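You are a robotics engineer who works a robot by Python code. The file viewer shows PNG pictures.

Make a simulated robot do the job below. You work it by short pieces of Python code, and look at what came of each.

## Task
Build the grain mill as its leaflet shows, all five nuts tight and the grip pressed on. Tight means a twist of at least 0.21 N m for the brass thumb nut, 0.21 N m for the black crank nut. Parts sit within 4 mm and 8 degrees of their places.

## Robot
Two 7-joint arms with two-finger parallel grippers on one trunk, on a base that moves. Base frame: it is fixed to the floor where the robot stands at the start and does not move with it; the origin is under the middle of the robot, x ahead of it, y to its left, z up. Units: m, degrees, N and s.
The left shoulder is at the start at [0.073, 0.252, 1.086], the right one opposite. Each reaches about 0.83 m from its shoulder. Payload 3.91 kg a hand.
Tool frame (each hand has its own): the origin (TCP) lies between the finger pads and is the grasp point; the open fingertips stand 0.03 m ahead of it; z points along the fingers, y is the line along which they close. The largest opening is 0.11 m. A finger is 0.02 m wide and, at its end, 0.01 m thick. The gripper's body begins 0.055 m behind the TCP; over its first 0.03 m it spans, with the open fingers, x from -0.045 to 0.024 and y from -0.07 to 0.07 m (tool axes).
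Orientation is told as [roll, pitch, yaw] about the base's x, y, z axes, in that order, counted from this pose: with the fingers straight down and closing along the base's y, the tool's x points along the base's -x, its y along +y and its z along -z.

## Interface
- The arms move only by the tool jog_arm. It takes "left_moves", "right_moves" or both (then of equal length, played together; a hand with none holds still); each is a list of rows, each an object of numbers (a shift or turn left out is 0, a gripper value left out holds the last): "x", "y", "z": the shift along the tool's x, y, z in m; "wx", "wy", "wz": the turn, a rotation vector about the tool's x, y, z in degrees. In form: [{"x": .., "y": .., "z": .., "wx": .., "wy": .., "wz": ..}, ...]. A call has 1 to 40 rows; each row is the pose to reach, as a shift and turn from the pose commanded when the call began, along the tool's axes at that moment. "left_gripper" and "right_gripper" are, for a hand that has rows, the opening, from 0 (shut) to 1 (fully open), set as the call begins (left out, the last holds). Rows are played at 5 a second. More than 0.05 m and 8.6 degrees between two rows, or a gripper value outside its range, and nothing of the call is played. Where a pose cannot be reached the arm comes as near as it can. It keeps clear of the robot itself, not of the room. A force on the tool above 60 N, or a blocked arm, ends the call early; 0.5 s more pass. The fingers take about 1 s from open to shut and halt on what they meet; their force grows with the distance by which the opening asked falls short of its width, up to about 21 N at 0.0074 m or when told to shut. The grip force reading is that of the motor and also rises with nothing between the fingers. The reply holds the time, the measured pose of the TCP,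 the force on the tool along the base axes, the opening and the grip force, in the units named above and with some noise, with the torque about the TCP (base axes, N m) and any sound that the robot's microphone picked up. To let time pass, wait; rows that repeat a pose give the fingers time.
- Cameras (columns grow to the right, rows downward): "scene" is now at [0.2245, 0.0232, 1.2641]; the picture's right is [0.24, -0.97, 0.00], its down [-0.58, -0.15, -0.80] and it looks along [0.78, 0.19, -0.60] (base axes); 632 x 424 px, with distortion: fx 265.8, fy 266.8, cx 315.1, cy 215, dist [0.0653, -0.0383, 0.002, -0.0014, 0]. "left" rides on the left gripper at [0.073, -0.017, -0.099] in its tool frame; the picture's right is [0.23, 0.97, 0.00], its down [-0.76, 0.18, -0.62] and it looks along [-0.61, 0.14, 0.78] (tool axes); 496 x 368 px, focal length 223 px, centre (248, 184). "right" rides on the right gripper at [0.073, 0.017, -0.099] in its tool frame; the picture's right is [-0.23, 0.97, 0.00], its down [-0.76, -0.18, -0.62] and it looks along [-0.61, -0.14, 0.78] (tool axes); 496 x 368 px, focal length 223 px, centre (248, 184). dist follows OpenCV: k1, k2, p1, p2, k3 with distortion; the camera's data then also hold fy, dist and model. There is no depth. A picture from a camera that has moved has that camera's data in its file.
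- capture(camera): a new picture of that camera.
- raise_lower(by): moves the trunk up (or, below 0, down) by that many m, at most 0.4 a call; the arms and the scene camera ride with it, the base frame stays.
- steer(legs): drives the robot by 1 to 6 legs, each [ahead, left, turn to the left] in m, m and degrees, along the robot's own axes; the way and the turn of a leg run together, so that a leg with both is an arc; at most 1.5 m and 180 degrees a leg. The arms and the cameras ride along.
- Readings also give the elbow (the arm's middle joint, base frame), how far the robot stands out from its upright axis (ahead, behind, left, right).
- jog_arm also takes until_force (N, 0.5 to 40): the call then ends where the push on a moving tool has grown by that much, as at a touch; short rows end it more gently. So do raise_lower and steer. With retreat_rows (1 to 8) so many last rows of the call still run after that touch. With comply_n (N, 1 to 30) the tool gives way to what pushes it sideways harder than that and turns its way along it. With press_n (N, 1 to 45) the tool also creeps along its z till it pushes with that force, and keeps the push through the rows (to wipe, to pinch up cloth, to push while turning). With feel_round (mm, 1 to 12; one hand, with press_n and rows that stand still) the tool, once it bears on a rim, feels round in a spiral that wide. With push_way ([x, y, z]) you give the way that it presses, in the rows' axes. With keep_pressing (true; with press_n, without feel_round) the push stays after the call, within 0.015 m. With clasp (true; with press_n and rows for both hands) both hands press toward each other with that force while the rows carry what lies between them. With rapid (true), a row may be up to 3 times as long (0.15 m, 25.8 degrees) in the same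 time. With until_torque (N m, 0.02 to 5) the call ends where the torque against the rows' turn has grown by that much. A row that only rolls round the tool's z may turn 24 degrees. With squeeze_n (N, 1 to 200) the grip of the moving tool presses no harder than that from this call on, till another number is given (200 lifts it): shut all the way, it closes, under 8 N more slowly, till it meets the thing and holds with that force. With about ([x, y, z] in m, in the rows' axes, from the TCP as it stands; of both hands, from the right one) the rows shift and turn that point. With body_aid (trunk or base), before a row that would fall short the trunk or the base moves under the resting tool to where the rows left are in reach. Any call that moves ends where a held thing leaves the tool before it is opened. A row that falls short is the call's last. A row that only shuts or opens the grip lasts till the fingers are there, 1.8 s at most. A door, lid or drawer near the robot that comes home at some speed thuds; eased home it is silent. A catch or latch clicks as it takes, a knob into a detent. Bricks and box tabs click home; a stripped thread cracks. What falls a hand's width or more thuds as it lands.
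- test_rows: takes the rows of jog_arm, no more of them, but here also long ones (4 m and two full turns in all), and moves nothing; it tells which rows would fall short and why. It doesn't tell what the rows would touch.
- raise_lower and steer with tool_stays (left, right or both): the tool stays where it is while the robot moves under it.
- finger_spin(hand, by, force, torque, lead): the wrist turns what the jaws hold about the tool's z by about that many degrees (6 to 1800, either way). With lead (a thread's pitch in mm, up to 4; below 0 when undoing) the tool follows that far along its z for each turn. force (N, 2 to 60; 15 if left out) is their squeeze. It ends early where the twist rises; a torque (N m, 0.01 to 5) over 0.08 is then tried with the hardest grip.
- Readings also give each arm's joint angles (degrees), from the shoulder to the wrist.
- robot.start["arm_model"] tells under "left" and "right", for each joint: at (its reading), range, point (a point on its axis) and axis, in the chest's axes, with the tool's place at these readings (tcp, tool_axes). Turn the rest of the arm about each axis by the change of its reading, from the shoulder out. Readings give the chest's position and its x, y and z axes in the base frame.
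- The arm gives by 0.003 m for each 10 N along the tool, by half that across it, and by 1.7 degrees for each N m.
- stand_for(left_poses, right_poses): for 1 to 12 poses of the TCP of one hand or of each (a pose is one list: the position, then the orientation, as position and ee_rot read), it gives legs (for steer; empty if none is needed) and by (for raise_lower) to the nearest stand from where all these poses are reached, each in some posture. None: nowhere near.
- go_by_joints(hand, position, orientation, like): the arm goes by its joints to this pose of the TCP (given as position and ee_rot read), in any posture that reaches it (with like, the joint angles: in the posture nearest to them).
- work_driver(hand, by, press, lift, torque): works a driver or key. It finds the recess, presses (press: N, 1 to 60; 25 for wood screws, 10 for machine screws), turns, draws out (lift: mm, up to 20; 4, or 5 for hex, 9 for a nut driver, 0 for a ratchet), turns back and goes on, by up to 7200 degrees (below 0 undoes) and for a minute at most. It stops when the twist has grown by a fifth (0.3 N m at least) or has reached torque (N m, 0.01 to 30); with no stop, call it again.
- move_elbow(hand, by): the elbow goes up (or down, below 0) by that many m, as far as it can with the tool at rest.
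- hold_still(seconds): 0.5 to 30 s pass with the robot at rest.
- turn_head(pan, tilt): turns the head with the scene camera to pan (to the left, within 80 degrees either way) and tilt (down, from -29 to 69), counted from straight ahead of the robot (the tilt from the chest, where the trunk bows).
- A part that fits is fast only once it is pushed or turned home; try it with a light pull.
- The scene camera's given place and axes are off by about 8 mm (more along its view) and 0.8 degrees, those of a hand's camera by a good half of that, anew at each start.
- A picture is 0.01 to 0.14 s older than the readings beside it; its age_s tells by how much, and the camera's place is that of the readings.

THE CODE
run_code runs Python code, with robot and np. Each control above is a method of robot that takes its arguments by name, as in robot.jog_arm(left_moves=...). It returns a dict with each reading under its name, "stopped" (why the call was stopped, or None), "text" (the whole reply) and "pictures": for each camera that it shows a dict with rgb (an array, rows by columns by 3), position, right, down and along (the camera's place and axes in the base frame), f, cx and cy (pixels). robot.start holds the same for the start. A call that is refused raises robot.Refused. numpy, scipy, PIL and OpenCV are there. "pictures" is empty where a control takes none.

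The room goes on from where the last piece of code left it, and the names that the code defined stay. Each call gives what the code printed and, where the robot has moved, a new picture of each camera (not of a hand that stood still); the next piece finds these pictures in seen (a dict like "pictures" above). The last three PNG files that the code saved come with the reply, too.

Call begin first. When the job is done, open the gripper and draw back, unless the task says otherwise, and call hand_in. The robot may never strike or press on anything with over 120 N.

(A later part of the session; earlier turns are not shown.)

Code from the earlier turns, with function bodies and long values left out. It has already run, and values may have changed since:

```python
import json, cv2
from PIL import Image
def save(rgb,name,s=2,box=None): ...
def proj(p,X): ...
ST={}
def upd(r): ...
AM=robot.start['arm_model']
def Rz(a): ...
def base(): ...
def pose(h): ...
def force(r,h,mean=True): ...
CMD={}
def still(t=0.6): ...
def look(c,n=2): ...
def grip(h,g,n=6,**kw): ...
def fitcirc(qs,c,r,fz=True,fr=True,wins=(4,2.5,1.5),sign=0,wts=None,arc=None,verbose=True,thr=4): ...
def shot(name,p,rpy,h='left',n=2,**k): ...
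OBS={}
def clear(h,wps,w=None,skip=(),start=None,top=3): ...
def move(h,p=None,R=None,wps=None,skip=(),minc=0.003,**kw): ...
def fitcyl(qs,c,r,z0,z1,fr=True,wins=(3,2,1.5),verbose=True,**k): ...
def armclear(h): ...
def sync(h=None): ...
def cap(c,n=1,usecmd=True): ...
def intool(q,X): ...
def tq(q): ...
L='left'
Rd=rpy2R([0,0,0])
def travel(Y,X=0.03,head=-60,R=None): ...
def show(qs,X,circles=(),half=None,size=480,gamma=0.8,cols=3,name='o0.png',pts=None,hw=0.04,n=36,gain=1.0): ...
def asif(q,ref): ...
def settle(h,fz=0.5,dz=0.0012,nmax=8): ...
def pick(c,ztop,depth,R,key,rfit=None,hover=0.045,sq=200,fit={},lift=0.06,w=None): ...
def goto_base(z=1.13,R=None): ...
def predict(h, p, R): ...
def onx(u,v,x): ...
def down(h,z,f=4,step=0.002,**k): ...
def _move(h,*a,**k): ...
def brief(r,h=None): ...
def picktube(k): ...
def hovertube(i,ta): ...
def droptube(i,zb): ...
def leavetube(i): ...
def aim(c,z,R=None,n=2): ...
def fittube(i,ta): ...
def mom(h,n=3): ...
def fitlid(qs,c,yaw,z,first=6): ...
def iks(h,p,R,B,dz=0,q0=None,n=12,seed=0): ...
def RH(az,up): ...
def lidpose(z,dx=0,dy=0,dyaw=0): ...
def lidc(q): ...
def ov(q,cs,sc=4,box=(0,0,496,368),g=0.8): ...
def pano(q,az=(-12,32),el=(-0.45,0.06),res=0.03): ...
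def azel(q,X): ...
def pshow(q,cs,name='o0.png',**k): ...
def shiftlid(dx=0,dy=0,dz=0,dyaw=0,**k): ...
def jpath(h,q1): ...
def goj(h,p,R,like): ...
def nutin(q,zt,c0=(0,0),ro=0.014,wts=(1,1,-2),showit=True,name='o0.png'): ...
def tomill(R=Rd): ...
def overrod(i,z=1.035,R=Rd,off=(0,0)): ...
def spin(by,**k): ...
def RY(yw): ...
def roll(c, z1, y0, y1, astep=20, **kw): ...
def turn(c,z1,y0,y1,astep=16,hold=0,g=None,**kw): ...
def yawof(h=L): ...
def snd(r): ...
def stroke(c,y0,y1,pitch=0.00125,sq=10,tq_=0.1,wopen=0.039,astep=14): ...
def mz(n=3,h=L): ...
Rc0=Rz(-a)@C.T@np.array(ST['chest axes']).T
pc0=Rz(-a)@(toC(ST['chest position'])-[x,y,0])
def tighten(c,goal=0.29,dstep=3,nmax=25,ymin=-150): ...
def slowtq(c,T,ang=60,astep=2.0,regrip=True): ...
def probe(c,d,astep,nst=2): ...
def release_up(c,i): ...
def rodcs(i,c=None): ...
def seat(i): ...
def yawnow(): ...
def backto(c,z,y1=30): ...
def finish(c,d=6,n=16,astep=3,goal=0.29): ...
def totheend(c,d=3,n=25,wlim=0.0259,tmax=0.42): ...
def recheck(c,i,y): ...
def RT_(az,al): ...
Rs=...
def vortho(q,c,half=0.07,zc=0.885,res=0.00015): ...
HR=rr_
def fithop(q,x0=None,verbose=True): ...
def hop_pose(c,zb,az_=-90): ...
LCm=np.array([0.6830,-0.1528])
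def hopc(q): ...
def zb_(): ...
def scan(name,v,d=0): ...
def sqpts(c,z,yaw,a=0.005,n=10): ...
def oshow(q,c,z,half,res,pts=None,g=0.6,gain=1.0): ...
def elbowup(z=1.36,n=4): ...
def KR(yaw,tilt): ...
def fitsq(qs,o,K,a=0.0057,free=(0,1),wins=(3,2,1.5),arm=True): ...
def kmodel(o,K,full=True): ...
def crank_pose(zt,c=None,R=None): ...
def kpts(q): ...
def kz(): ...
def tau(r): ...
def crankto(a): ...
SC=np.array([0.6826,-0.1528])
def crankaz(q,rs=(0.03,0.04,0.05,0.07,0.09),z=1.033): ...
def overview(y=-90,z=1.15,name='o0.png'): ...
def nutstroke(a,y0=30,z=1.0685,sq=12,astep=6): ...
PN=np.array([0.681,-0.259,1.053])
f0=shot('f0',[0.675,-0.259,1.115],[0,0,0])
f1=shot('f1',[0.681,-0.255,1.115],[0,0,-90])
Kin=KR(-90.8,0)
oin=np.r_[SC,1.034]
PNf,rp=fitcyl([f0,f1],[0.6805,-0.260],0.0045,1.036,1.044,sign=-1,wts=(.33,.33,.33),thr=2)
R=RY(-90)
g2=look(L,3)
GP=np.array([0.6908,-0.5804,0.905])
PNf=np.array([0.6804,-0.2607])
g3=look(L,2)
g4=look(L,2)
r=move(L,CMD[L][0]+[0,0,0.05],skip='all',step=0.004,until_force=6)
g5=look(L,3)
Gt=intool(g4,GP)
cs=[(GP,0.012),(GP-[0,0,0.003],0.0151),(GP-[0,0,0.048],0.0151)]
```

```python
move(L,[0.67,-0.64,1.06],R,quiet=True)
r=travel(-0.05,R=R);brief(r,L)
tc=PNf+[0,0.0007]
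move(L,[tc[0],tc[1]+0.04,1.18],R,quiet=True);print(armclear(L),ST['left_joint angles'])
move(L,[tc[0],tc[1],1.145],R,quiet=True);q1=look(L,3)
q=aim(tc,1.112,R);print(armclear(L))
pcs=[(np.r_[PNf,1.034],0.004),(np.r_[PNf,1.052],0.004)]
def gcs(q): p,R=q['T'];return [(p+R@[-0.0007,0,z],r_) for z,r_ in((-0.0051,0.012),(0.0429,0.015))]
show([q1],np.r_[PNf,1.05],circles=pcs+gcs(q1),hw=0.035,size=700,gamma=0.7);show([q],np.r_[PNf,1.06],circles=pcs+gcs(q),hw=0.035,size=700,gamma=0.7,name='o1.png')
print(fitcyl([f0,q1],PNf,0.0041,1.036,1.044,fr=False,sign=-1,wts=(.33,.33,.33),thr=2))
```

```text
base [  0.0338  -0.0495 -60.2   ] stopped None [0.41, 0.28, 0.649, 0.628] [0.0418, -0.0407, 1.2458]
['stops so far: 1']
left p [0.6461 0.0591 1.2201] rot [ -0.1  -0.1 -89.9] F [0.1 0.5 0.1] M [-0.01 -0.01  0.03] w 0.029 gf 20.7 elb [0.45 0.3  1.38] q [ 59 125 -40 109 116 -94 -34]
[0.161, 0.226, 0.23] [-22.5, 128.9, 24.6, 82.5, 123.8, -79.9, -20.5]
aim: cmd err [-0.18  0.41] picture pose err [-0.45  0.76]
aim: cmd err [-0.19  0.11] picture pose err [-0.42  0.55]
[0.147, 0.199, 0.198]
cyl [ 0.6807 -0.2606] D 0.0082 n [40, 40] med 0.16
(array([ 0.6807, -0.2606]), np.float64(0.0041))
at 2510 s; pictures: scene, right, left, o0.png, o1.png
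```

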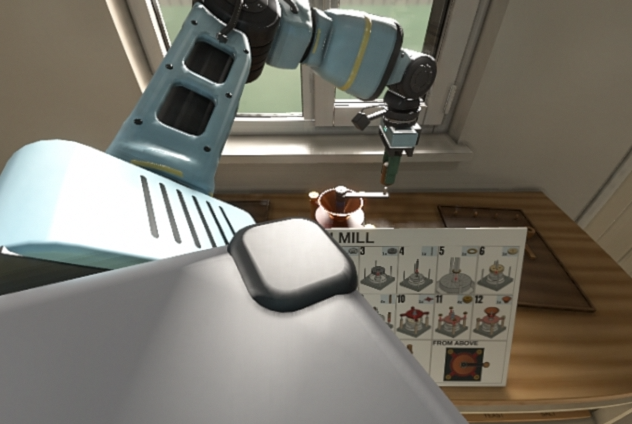

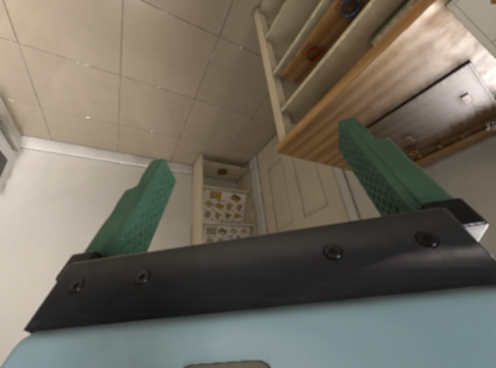

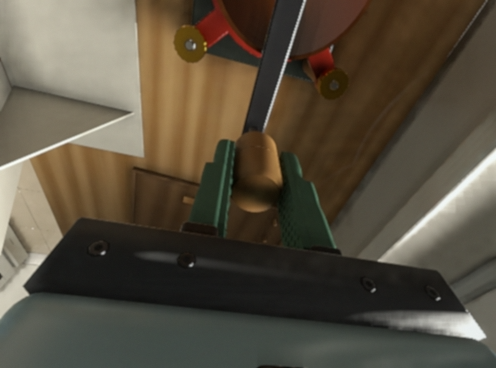

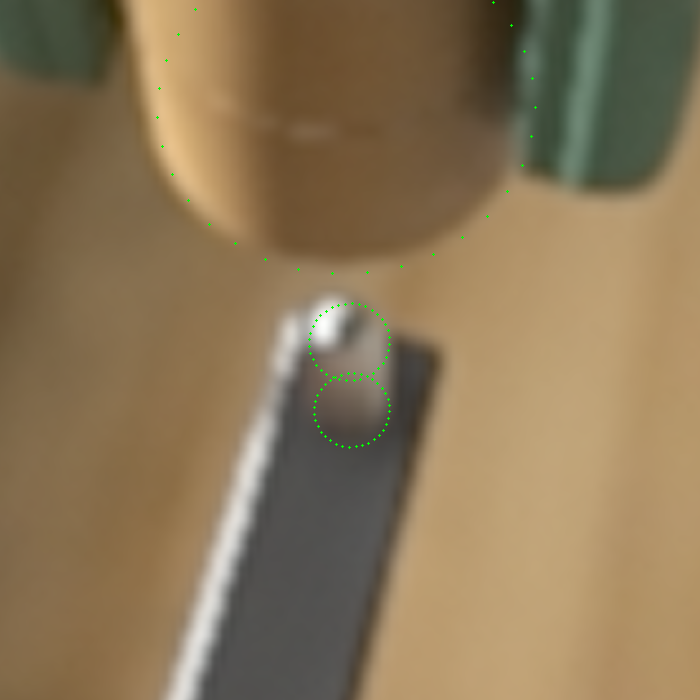

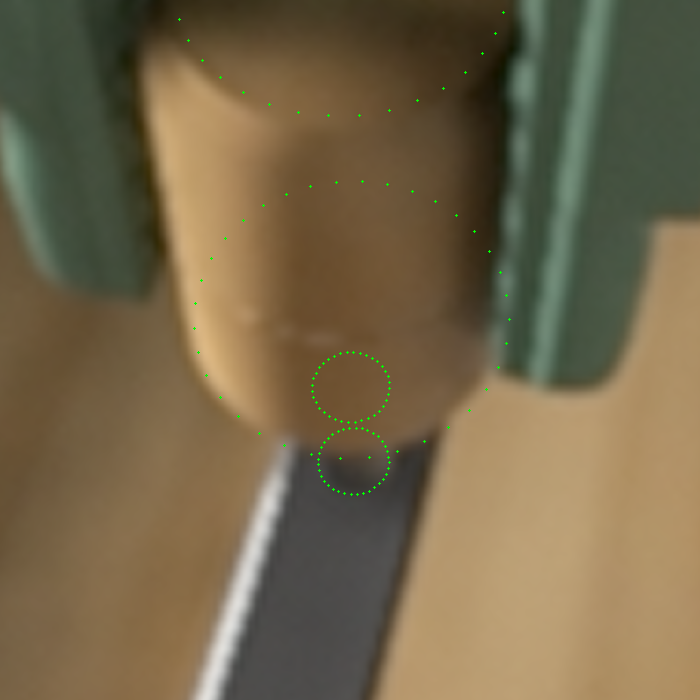

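```python
move(L,[*CMD[L][0][:2],1.103],skip='all',quiet=True)
p,R=CMD[L];r=move(L,[p[0],p[1],1.080],R,skip='all',step=0.0008,until_force=3);print(r['stopped'],pose(L)[0],snd(r))
F,M=mom(L,2);print(F,M,pose(L)[0]);q=look(L,3)
show([q],np.r_[PNf,1.05],circles=pcs+gcs(q),hw=0.035,size=700,gamma=0.7)
```

```text
left p [ 0.6802 -0.2606  1.0913] rot [  0.1   0.2 -90. ] F [ 0.7 -0.5  1.4] M [-0.04 -0.03 -0.03] w 0.029 gf 20.6 elb [0.56 0.   1.38] q [-37 133  26  80 124 -68 -19]
STOPPED: stopped in row 18 (left hand): the force on the tool changed by as much as was asked
stopped in row 18 (left hand): the force on the tool changed by as much as was asked; the commanded pose now lies on the row's line, as far along as the tool got [ 0.6802 -0.2606  1.0913] []
[ 0.18 -0.87  1.23] [-0.021 -0.066  0.015] [ 0.6796 -0.2593  1.0915]
at 2517 s; pictures: scene, left, o0.png
```

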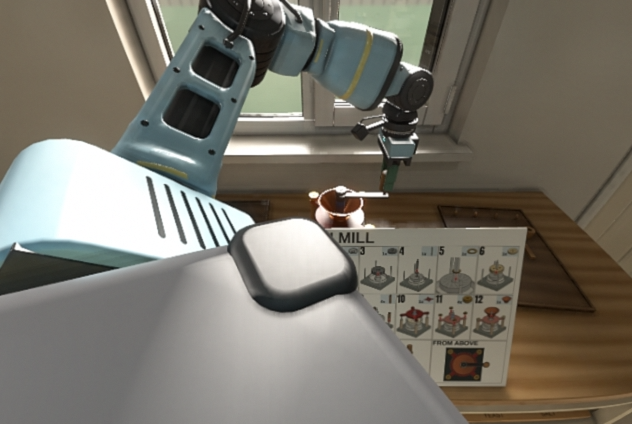

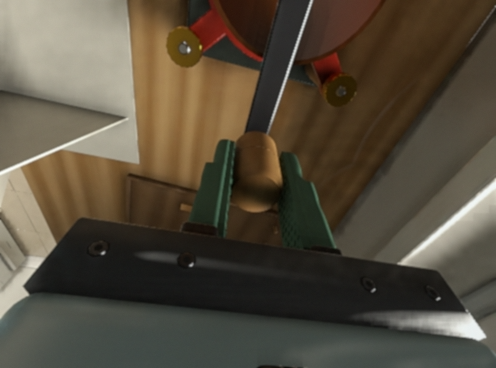

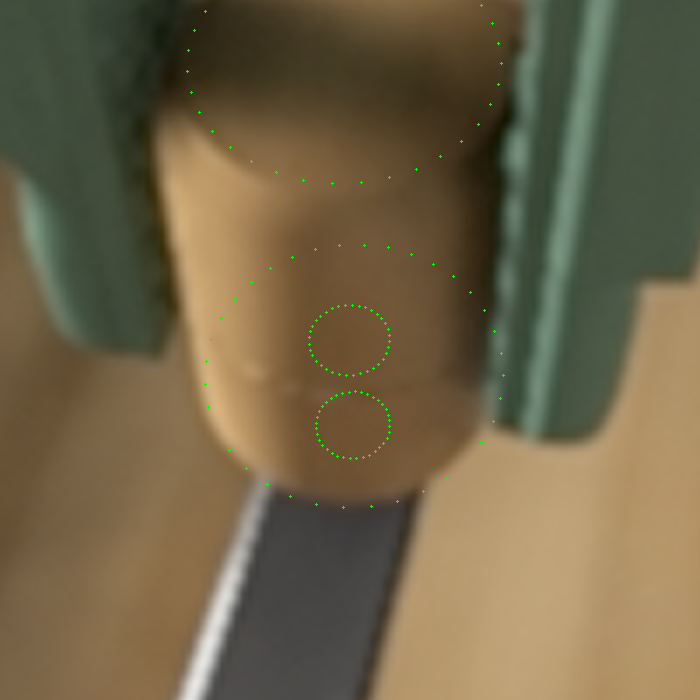

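```python
def sc_crop(q,X=(0.682,-0.22,1.045),h=40,k=9):
    u,v=np.round(proj(q,np.array(X))).astype(int);im=np.clip(q['rgb'],0,255).astype(np.uint8)[v-h//2-5:v+h//2+5,u-h:u+h];return cv2.resize(im,None,fx=k,fy=k,interpolation=cv2.INTER_CUBIC)
sA=cap('scene',4)
CMD[L]=(np.r_[p[:2],CMD[L][0][2]],R)
for i in range(8):
    r=move(L,CMD[L][0]-[0,0,0.001],skip='all',quiet=True,check=False);F0=force(r,L,False);s=snd(r);r=still(0.5);F=force(r,L);print(CMD[L][0][2].round(4),pose(L)[0].round(4),F0.round(1),F.round(1),s,snd(r))
    if F[2]>11 or abs(F[1])>6: break
sB=cap('scene',4);q2=look(L,2)
save(np.vstack([sc_crop(sA),sc_crop(sB)]),'o1.png',1)
show([q,asif(q2,q)],np.r_[PNf,1.075],circles=gcs(q),hw=0.05,size=700,gamma=0.7)
```

```text
1.0899 [ 0.6802 -0.2593  1.0898] [-0.4 -0.2  0.1] [-0.  -0.4  0. ] [] []
1.0889 [ 0.6807 -0.2596  1.0894] [0.1 0.4 0. ] [ 0.  -0.5 -0.3] [] []
1.0879 [ 0.6813 -0.2598  1.087 ] [ 0.   0.1 -0.7] [-0.3  0.4 -0.1] [] []
1.0869 [ 0.6812 -0.2595  1.0879] [-0.3  0.5  0.4] [ 0.   0.4 -0.4] [] []
1.0859 [ 0.6795 -0.2595  1.0865] [ 0.2 -0.3  0.2] [0.  0.2 0.2] [] []
1.0849 [ 0.6808 -0.2595  1.0849] [ 0.4 -1.2 -0.6] [ 0.3  0.1 -0.2] [] []
1.0839 [ 0.6813 -0.2594  1.0841] [-0.2  0.8  0.5] [ 0.   0.3 -0.4] [] []
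1.0829 [ 0.6794 -0.2593  1.0818] [-0.9  0.3 -0.1] [ 0.   0.3 -0.2] [] []
at 2525 s; pictures: scene, left, o1.png, o0.png
```

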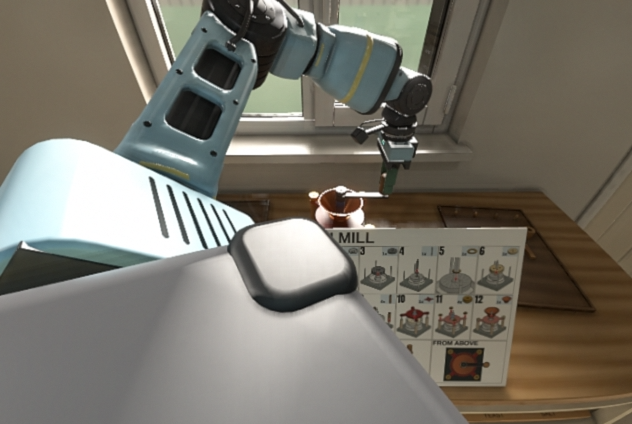

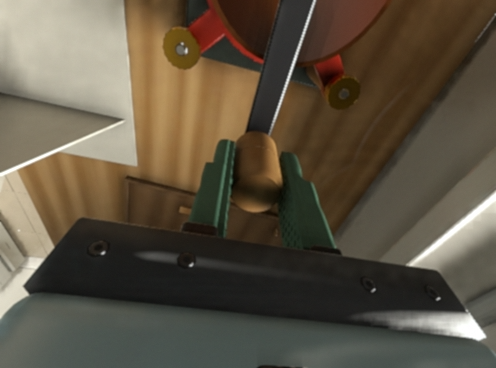

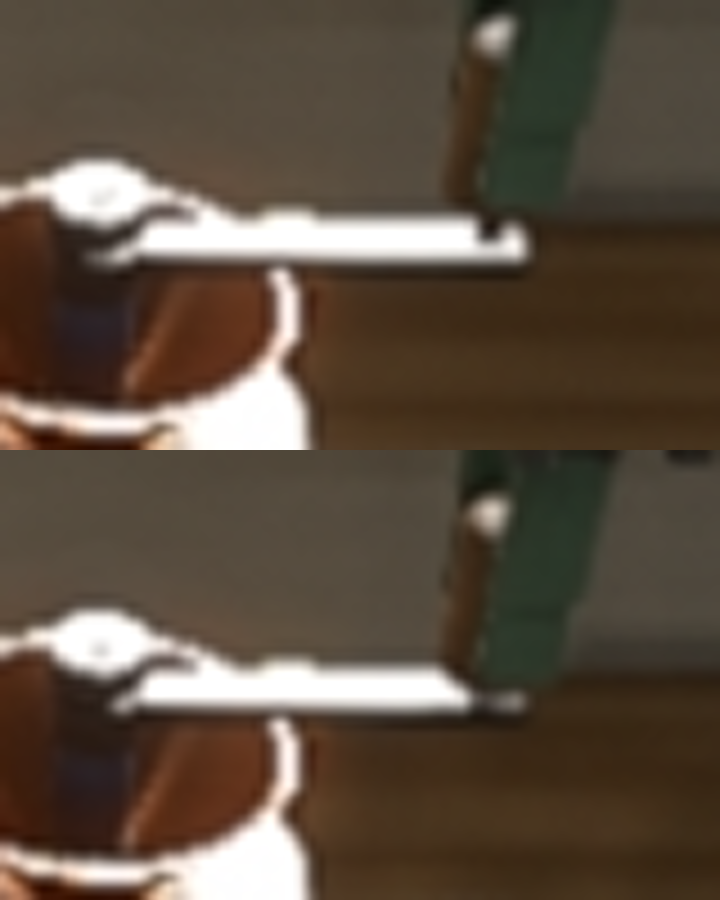

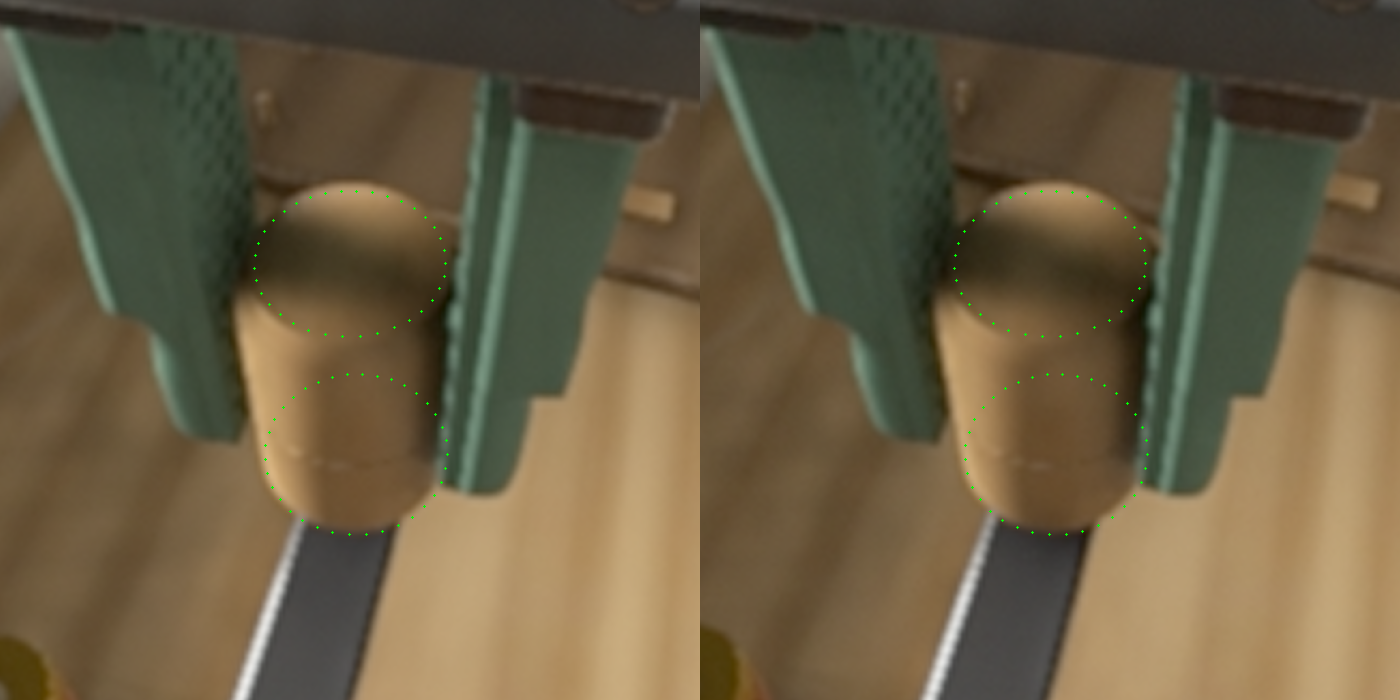

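```python
for i in range(12):
    r=move(L,CMD[L][0]-[0,0,0.001],skip='all',quiet=True,check=False);F0=force(r,L,False);s=snd(r);r=still(0.5);F=force(r,L);print(CMD[L][0][2].round(4),pose(L)[0].round(4),F0.round(1),F.round(1),s,snd(r))
    if F[2]>9 or abs(F[1])>6: break
sC=cap('scene',4);q3=look(L,2)
save(np.vstack([sc_crop(sB),sc_crop(sC)]),'o1.png',1)
show([q,asif(q3,q)],np.r_[PNf,1.075],circles=gcs(q),hw=0.05,size=700,gamma=0.7)
```

```text
1.0819 [ 0.6807 -0.2591  1.082 ] [-0.6  0.   0.2] [0. 0. 0.] [] []
1.0809 [ 0.6812 -0.2594  1.0819] [ 0.2 -0.  -0.7] [ 0.   0.2 -0.4] [] []
1.0799 [ 0.6812 -0.2602  1.0803] [-0.2  0.3  0.3] [0.2 0.5 0.2] [] []
1.0789 [ 0.6803 -0.2601  1.0786] [ 0.3 -0.1 -0.3] [-0.2  0.1 -0.4] [] []
1.0779 [ 0.6804 -0.2601  1.0787] [-0.2 -0.7 -0.3] [-0.1  0.  -0.5] [] []
1.0769 [ 0.6802 -0.2603  1.0777] [-0.   0.4 -0.4] [-0.1  0.4 -0.4] [] []
1.0759 [ 0.681  -0.2588  1.0758] [-0.  -0.6 -0.6] [-0.2 -0.4  0.4] [] []
1.0749 [ 0.6795 -0.2595  1.0758] [-1.2 -0.7  1.2] [-0.2 -0.9  1. ] [] []
1.0739 [ 0.6801 -0.2605  1.0751] [ 0.4 -1.9  2.2] [-0.4 -1.1  1.6] [] []
left p [ 0.6806 -0.2604  1.0748] rot [  0.1   0.2 -90. ] F [-0.5 -1.3  3. ] M [0.02 0.03 0.05] w 0.029 gf 20.9 elb [0.56 0.   1.37] q [-39 133  26  80 124 -67 -19]
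  heard: snap
1.0729 [ 0.6807 -0.2604  1.0747] [-0.5 -1.3  3. ] [-0.2 -2.   3.5] ['heard: snap'] []
1.0719 [ 0.6802 -0.2591  1.0745] [ 0.5 -2.9  3.8] [ 0.1 -2.3  4.6] [] []
1.0709 [ 0.6809 -0.2602  1.0729] [-0.4 -2.8  5.1] [-0.  -2.8  5.2] [] []
at 2537 s; pictures: scene, left, o1.png, o0.png
```

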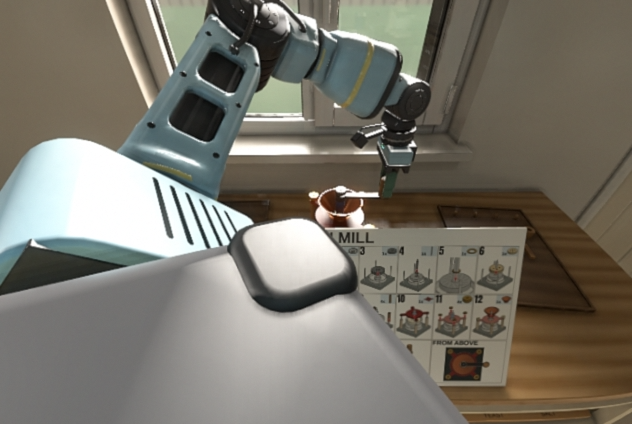

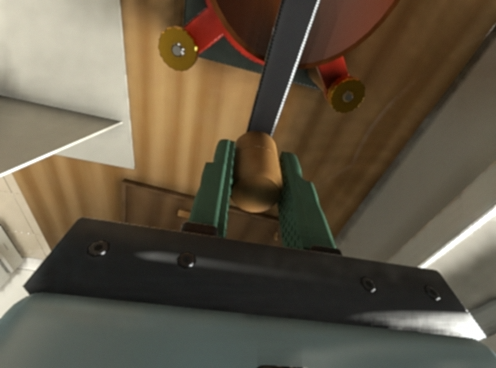

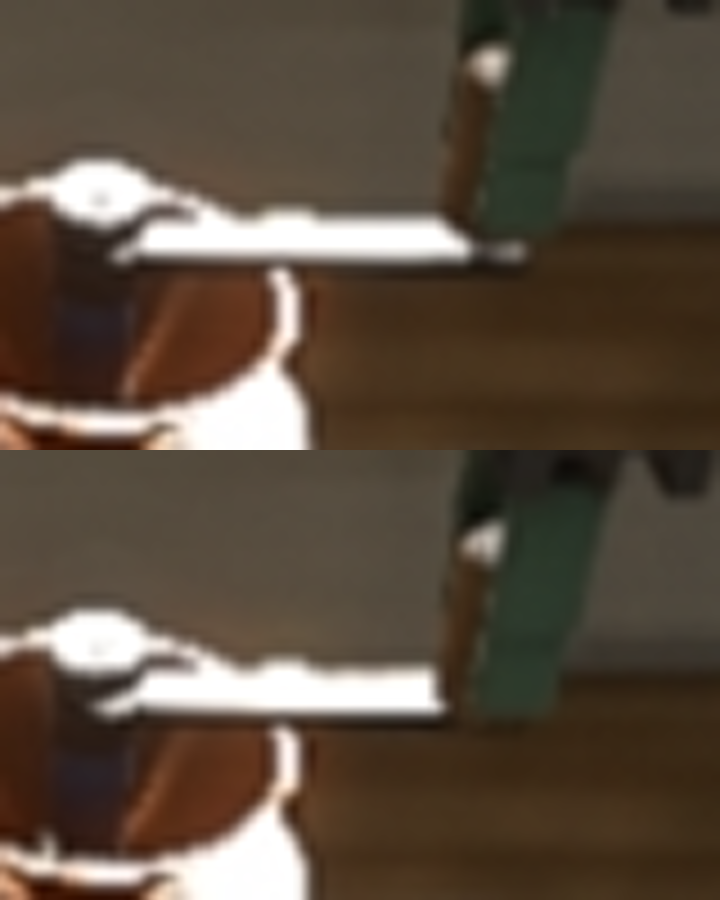

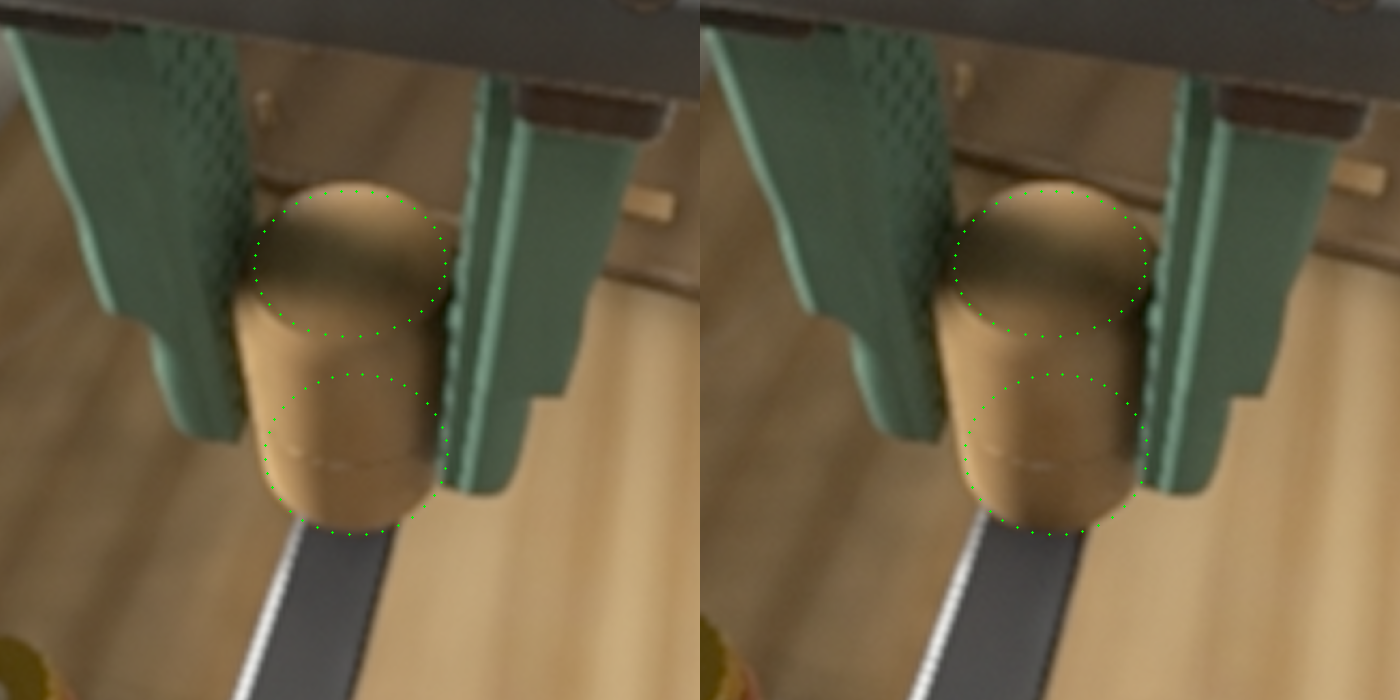

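```python
move(L,[*CMD[L][0][:2],1.075],skip='all',quiet=True,check=False,step=0.001)
for i in range(9):
    r=move(L,CMD[L][0]+[0,0,0.001],skip='all',quiet=True,check=False);s=snd(r);r=still(0.5);F=force(r,L);print(CMD[L][0][2].round(4),pose(L)[0].round(4),F.round(1),s,snd(r))
    if F[2]<-2.5: break
move(L,[*CMD[L][0][:2],1.0762],skip='all',quiet=True,check=False,step=0.001);print(mom(L,1))
r=grip(L,0.045/0.11,n=4);brief(r,L)
move(L,CMD[L][0]+[0,0,0.06],skip='all',quiet=True,step=0.008);q=look(L,3)
OBS['gripin']=('c',PNf[0],PNf[1],0.0155,1.03,1.083)
gc=[(np.r_[PNf,1.034],0.0151),(np.r_[PNf,1.079],0.0151),(np.r_[PNf,1.082],0.012)]
show([q],np.r_[PNf,1.05],circles=gc,pts=kmodel(oin,KR(-91.2,0),False),hw=0.06,size=800,gamma=0.7)
```

```text
1.076 [ 0.6803 -0.26    1.0762] [ 0.3 -0.8 -0.7] [] []
1.077 [ 0.6802 -0.2607  1.0748] [ 0.   0.1 -1.8] [] []
1.078 [ 0.6804 -0.2607  1.075 ] [-1.   0.7 -2.2] [] []
1.079 [ 0.6822 -0.2598  1.0775] [-0.4  0.5 -3.8] [] []
(array([ 0.13, -0.3 ,  0.61]), array([-0.051,  0.091,  0.04 ]))
left p [ 0.6811 -0.2596  1.076 ] rot [  0.3   0.3 -90. ] F [-0.  -0.1  0.1] M [-0.05  0.01  0.02] w 0.0449 gf 0.1 elb [0.56 0.   1.37] q [-38 133  26  80 124 -67 -19]
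at 2547 s; pictures: scene, left, o0.png
```

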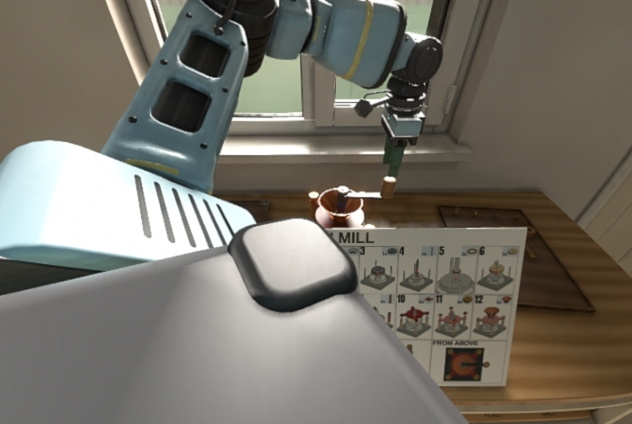

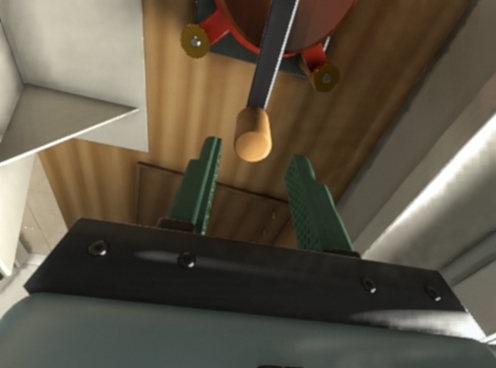

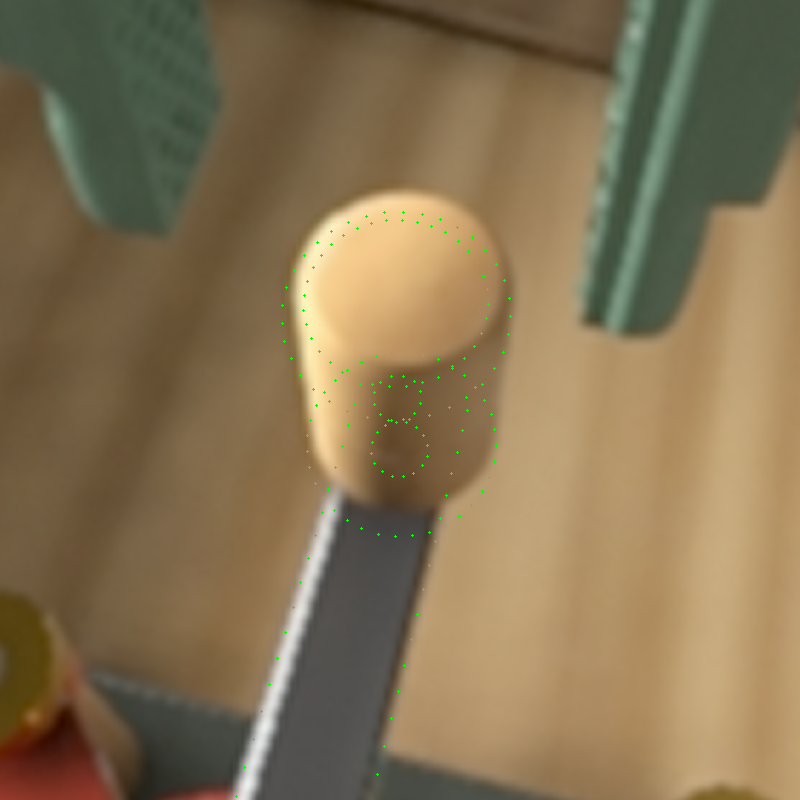

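```python
sync(L);move(L,[0.68,-0.26,1.16],RY(-90),quiet=True,grip=1.0)
qA=look(L,2)
move(L,[0.68,-0.25,1.16],RY(0),quiet=True);qB=look(L,2)
pv=np.array([0.69,-0.33,1.135]);Rv=Rz(70)@Rs
for pv,Rv in ((np.array([0.76,-0.23,1.10]),Rz(-170)@Rs),(np.array([0.66,-0.33,1.12]),Rz(60)@Rs)):
    print(clear(L,[(pv,Rv)],start=(pv,Rv)),predict(L,pv,Rv))
cfit,rr=fitcyl([qA,qB],PNf,0.0151,1.04,1.072,sign=-1,wts=(1,0,-0.5),thr=2)
gc=[(np.r_[cfit,1.034],0.0151),(np.r_[cfit,1.079],0.0151),(np.r_[cfit,1.082],0.012)]
show([qA,qB],np.r_[PNf,1.05],circles=gc,hw=0.045,size=800,gamma=0.7)
sD=cap('scene',6);save(sc_crop(sD,h=44,k=12),'o1.png',1)
```

```text
[('wall', -0.0057), ('blkin', 0.0436), ('shaft', 0.0477)] ([0.079, 0.102, 0.114], array([ -66.,  136.,   35.,   22.,  164., -108., -135.]), array([ 0.57, -0.05,  1.27]))
[('gripin', 0.0468), ('pinin', 0.0709), ('crankin', 0.0769)] ([0.098, 0.108, 0.117], array([ -66.,  147.,   70.,   61.,   80., -114.,  141.]), array([ 0.54, -0.12,  1.3 ]))
cyl [ 0.678 -0.262] D 0.032 n [20, 8] med 0.19
at 2552 s; pictures: scene, left, o0.png, o1.png
```

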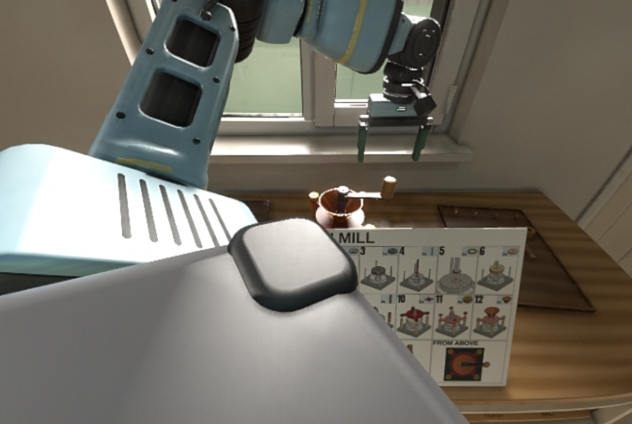

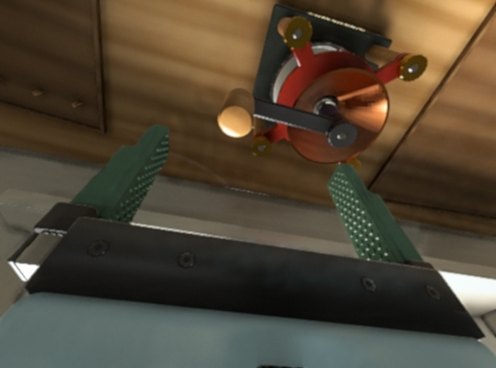

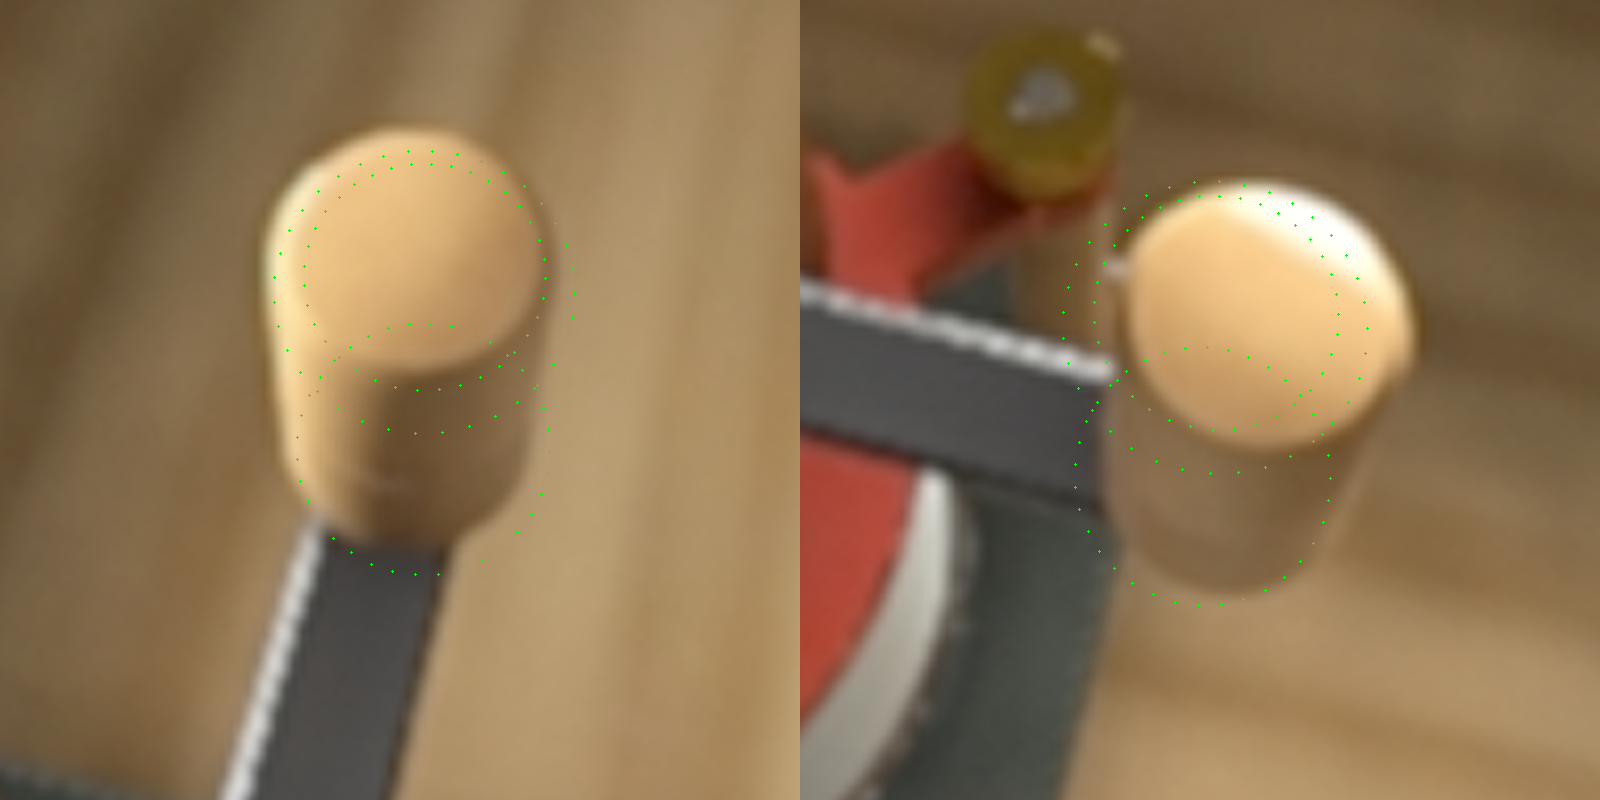

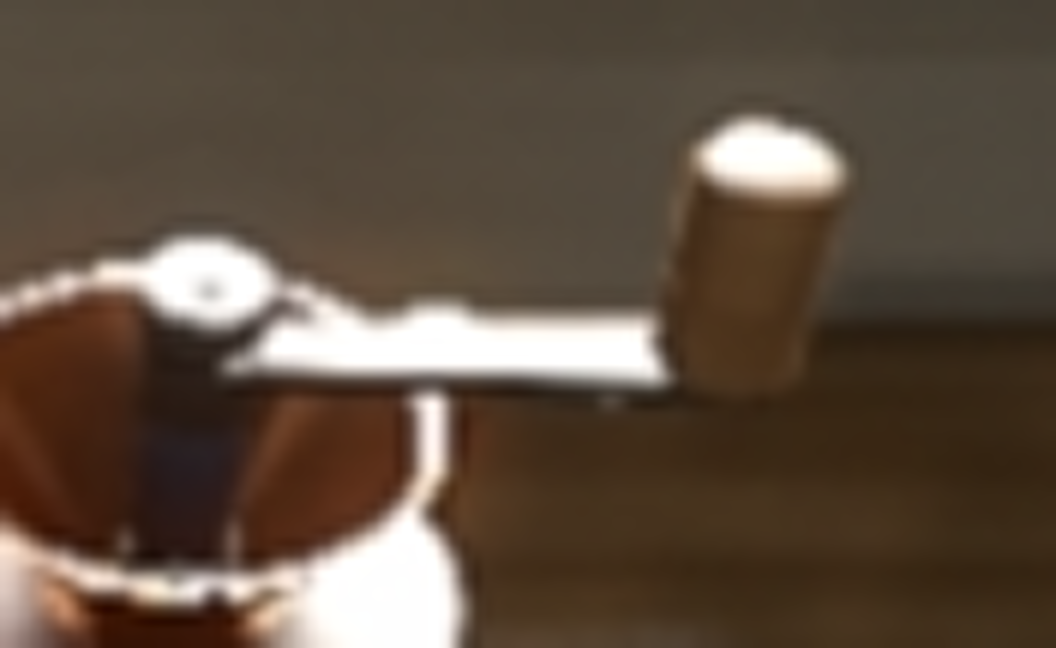

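```python
n0=shot('n0',[0.70,-0.15,1.13],[0,0,0]);n1=shot('n1',[0.683,-0.16,1.13],[0,0,-90],n=3)
cN,_=fitcirc([n0,n1],[0.6826,-0.157,1.048],0.0135,fr=False,wins=(6,3,1.5),sign=1,wts=(1,0,-1),arc=(-90,90))
cs=[(cN,0.0135),(np.r_[SC,1.048],0.0135),(np.r_[LCm,1.0142],HR),(np.r_[LCm,0.971],0.018)]
show([n0,n1],np.r_[SC,1.02],circles=cs,hw=0.07,size=900,gamma=0.7)
```

```text
circle [ 0.6825 -0.1575  1.0499] D 0.027 n [59, 35] med 0.25
at 2558 s; pictures: scene, left, o0.png
```

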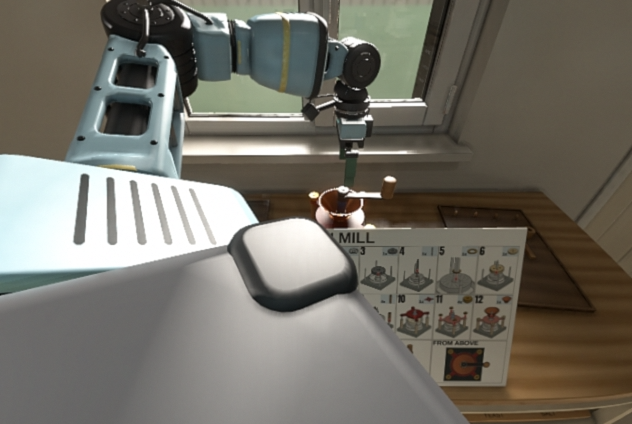

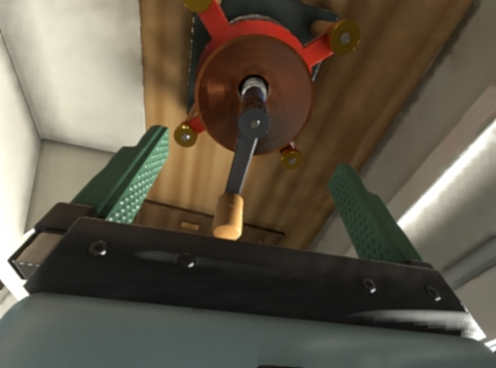

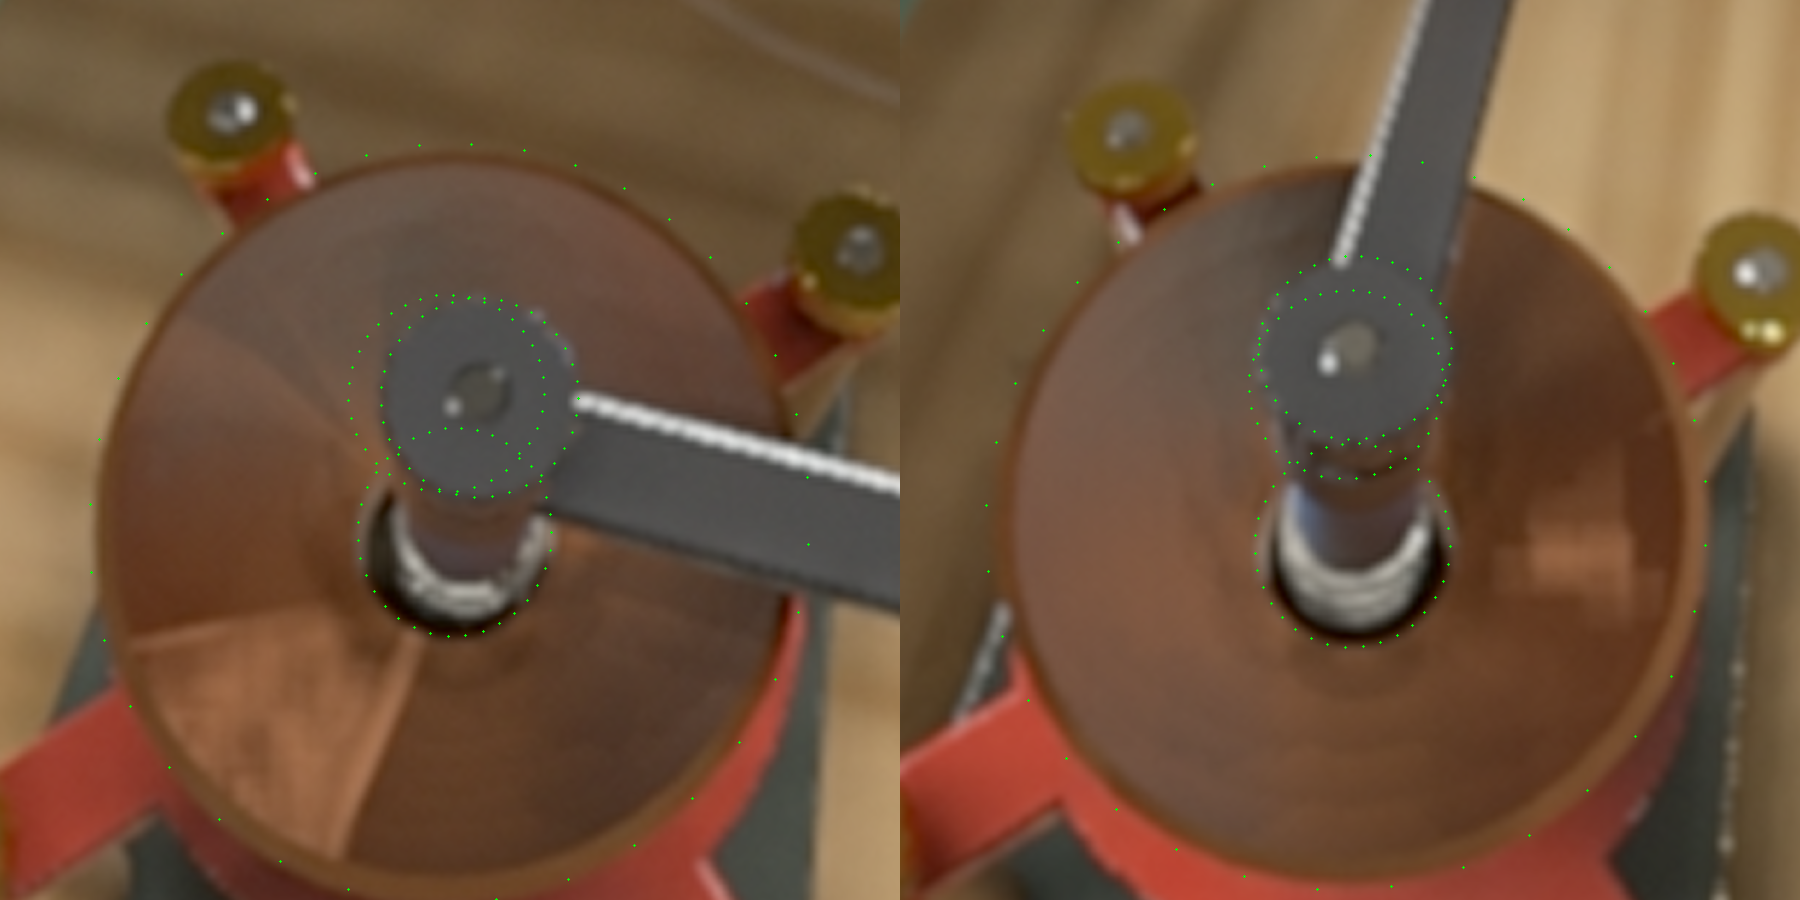

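```python
r=still(0.5);print(r['text'])
print(base())
print(pose('left'),pose('right'))
for h in ['left','right']:
    m=robot.start['arm_model'][h]
    print(h,{k:(np.round(v,3).tolist() if not isinstance(v,str) else v) for k,v in m.items()})
q=cap('scene',1)
from PIL import Image
Image.fromarray(np.asarray(q['rgb']).astype(np.uint8)).resize((1264,848)).save('s0.png')
```

```text
t: 2558.3
left_position: [0.7023, -0.0062, 1.1296]
left_ee_rot: [0.0, 0.1, -77.3]
left_contact_force: [-0.5, 0.4, 0.3]
left_mean force: [-0.12, 0.17, 0.35]
left_moment: [-0.02, -0.02, 0.0]
left_gripper_width: 0.1098
left_gripper_force: 0.1
left_joint angles: [-17.7, 114.6, 23.1, 93.1, 111.0, -80.8, -17.2]
left_elbow: [0.5265, 0.2421, 1.3562]
right_position: [0.0738, -0.5239, 1.1997]
right_ee_rot: [0.0, -25.2, -37.8]
right_contact_force: [0.9, -0.6, -0.6]
right_mean force: [-0.01, -0.67, -0.1]
right_moment: [-0.02, -0.03, 0.02]
right_gripper_width: 0.11
right_gripper_force: 0.0
right_joint angles: [88.4, 68.2, -46.8, 132.5, 86.9, -100.5, 50.1]
right_elbow: [-0.2557, -0.5327, 1.2305]
trunk travel left (down, up): [-0.495, 0.019]
robot x, y, heading: [0.0437, -0.0407, -47.6]
stands out: [0.469, 0.28, 0.62, 0.628]
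chest position: [0.0411, -0.0422, 1.2468]
chest axes: [[0.6599, -0.7233, -0.2037], [0.7387, 0.674, 0.0], [0.1373, -0.1504, 0.979]]
head pan, tilt: [59.9, 40.0]
stops so far: 1
(np.float64(0.033769132571883985), np.float64(-0.04925267185993593), -60.2)
(array([ 0.684 , -0.1593,  1.1296]), array([[-0.0017,  1.    , -0.    ],
       [ 1.    ,  0.0017,  0.0017],
       [ 0.0017, -0.    , -1.    ]])) (array([-0.0423, -0.5274,  1.1997]), array([[-0.5768,  0.7705,  0.2714],
       [ 0.6972,  0.6374, -0.3281],
       [-0.4258,  0.    , -0.9048]]))
Traceback (most recent call last):
  File "code221", line 6, in <module>
    print(h,{k:(np.round(v,3).tolist() if not isinstance(v,str) else v) for k,v in m.items()})
                ~~~~~~~~^^^^^
numpy._core._exceptions._UFuncOutputCastingError: Cannot cast ufunc 'multiply' output from dtype('float64') to dtype('bool') with casting rule 'same_kind'
at 2558 s; pictures: scene
```

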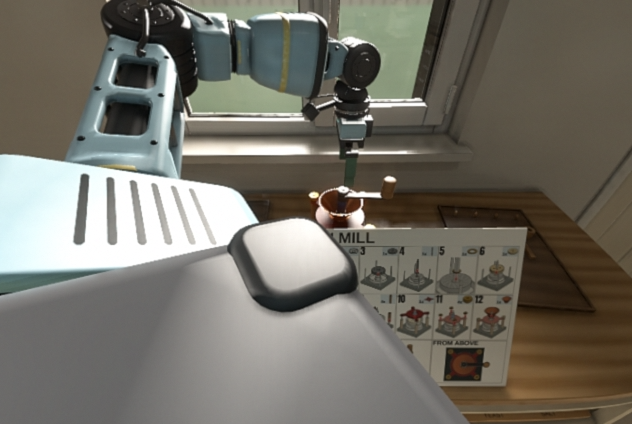

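```python
print(pc0,Rc0)
for h in ['left','right']:
    print(h,AM[h]['range']);print(np.round(AM[h]['point'],3).tolist(), AM[h]['at'])
r=upd(robot.turn_head(pan=0,tilt=69));q=cap('scene',1)
print(q.keys())
```

```text
[-0.0056  0.0002  1.2513] [[ 0.9833 -0.0006  0.1823]
 [ 0.0006  0.9999  0.0002]
 [-0.1822 -0.0001  0.9833]]
left [[-66.0, 170.0], [-23.0, 147.0], [-147.0, 147.0], [2.0, 144.0], [-164.0, 164.0], [-115.0, 115.0], [-172.0, 172.0]]
[[0.02, 0.182, 0.0], [0.02, 0.252, 0.0], [0.067, 0.324, 0.051], [0.182, 0.472, 0.192], [0.191, 0.392, 0.256], [0.178, 0.202, 0.34], [0.206, 0.201, 0.293]] [137.42, 46.05, -68.62, 118.69, 118.08, -112.27, 80.59]
right [[-66.0, 170.0], [-23.0, 147.0], [-147.0, 147.0], [2.0, 144.0], [-164.0, 164.0], [-115.0, 115.0], [-172.0, 172.0]]
[[0.02, -0.182, 0.0], [0.02, -0.252, 0.0], [-0.021, -0.337, 0.034], [-0.095, -0.536, 0.132], [-0.022, -0.544, 0.204], [0.146, -0.507, 0.322], [0.175, -0.507, 0.275]] [50.78, 122.02, -7.88, 106.89, 122.96, -94.25, 10.3]
dict_keys(['position', 'right', 'down', 'along', 'f', 'cx', 'cy', 'fy', 'dist', 'model', 'age_s', 'rgb', 'name', 'p_raw', 'R_raw'])
at 2560 s; pictures: scene
```

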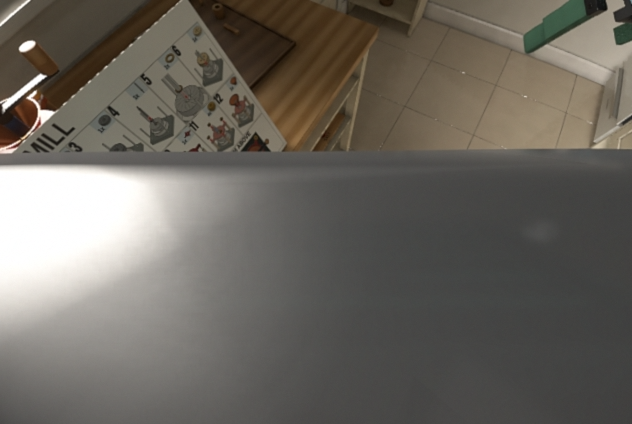

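```python
q=look('right',2)
im=np.clip(q['rgb'],0,255).astype(np.uint8);im=(255*(im/255)**0.7).astype(np.uint8)
Image.fromarray(im).resize((992,736)).save('s0.png')
print(q['position'],q['along'])
print(robot.start.get('stands out'),robot.start.get('left_position'),robot.start.get('right_position'),robot.start.get('left_elbow'))
```

```text
[-0.0975 -0.4335  1.2585] [ 0.4526 -0.7703 -0.4493]
[0.429, 0.306, 0.545, 0.608] [0.3825, 0.201, 1.1075] [0.3478, -0.5061, 1.1074] [0.3095, 0.4727, 1.1695]
at 2561 s; pictures: scene, s0.png
```

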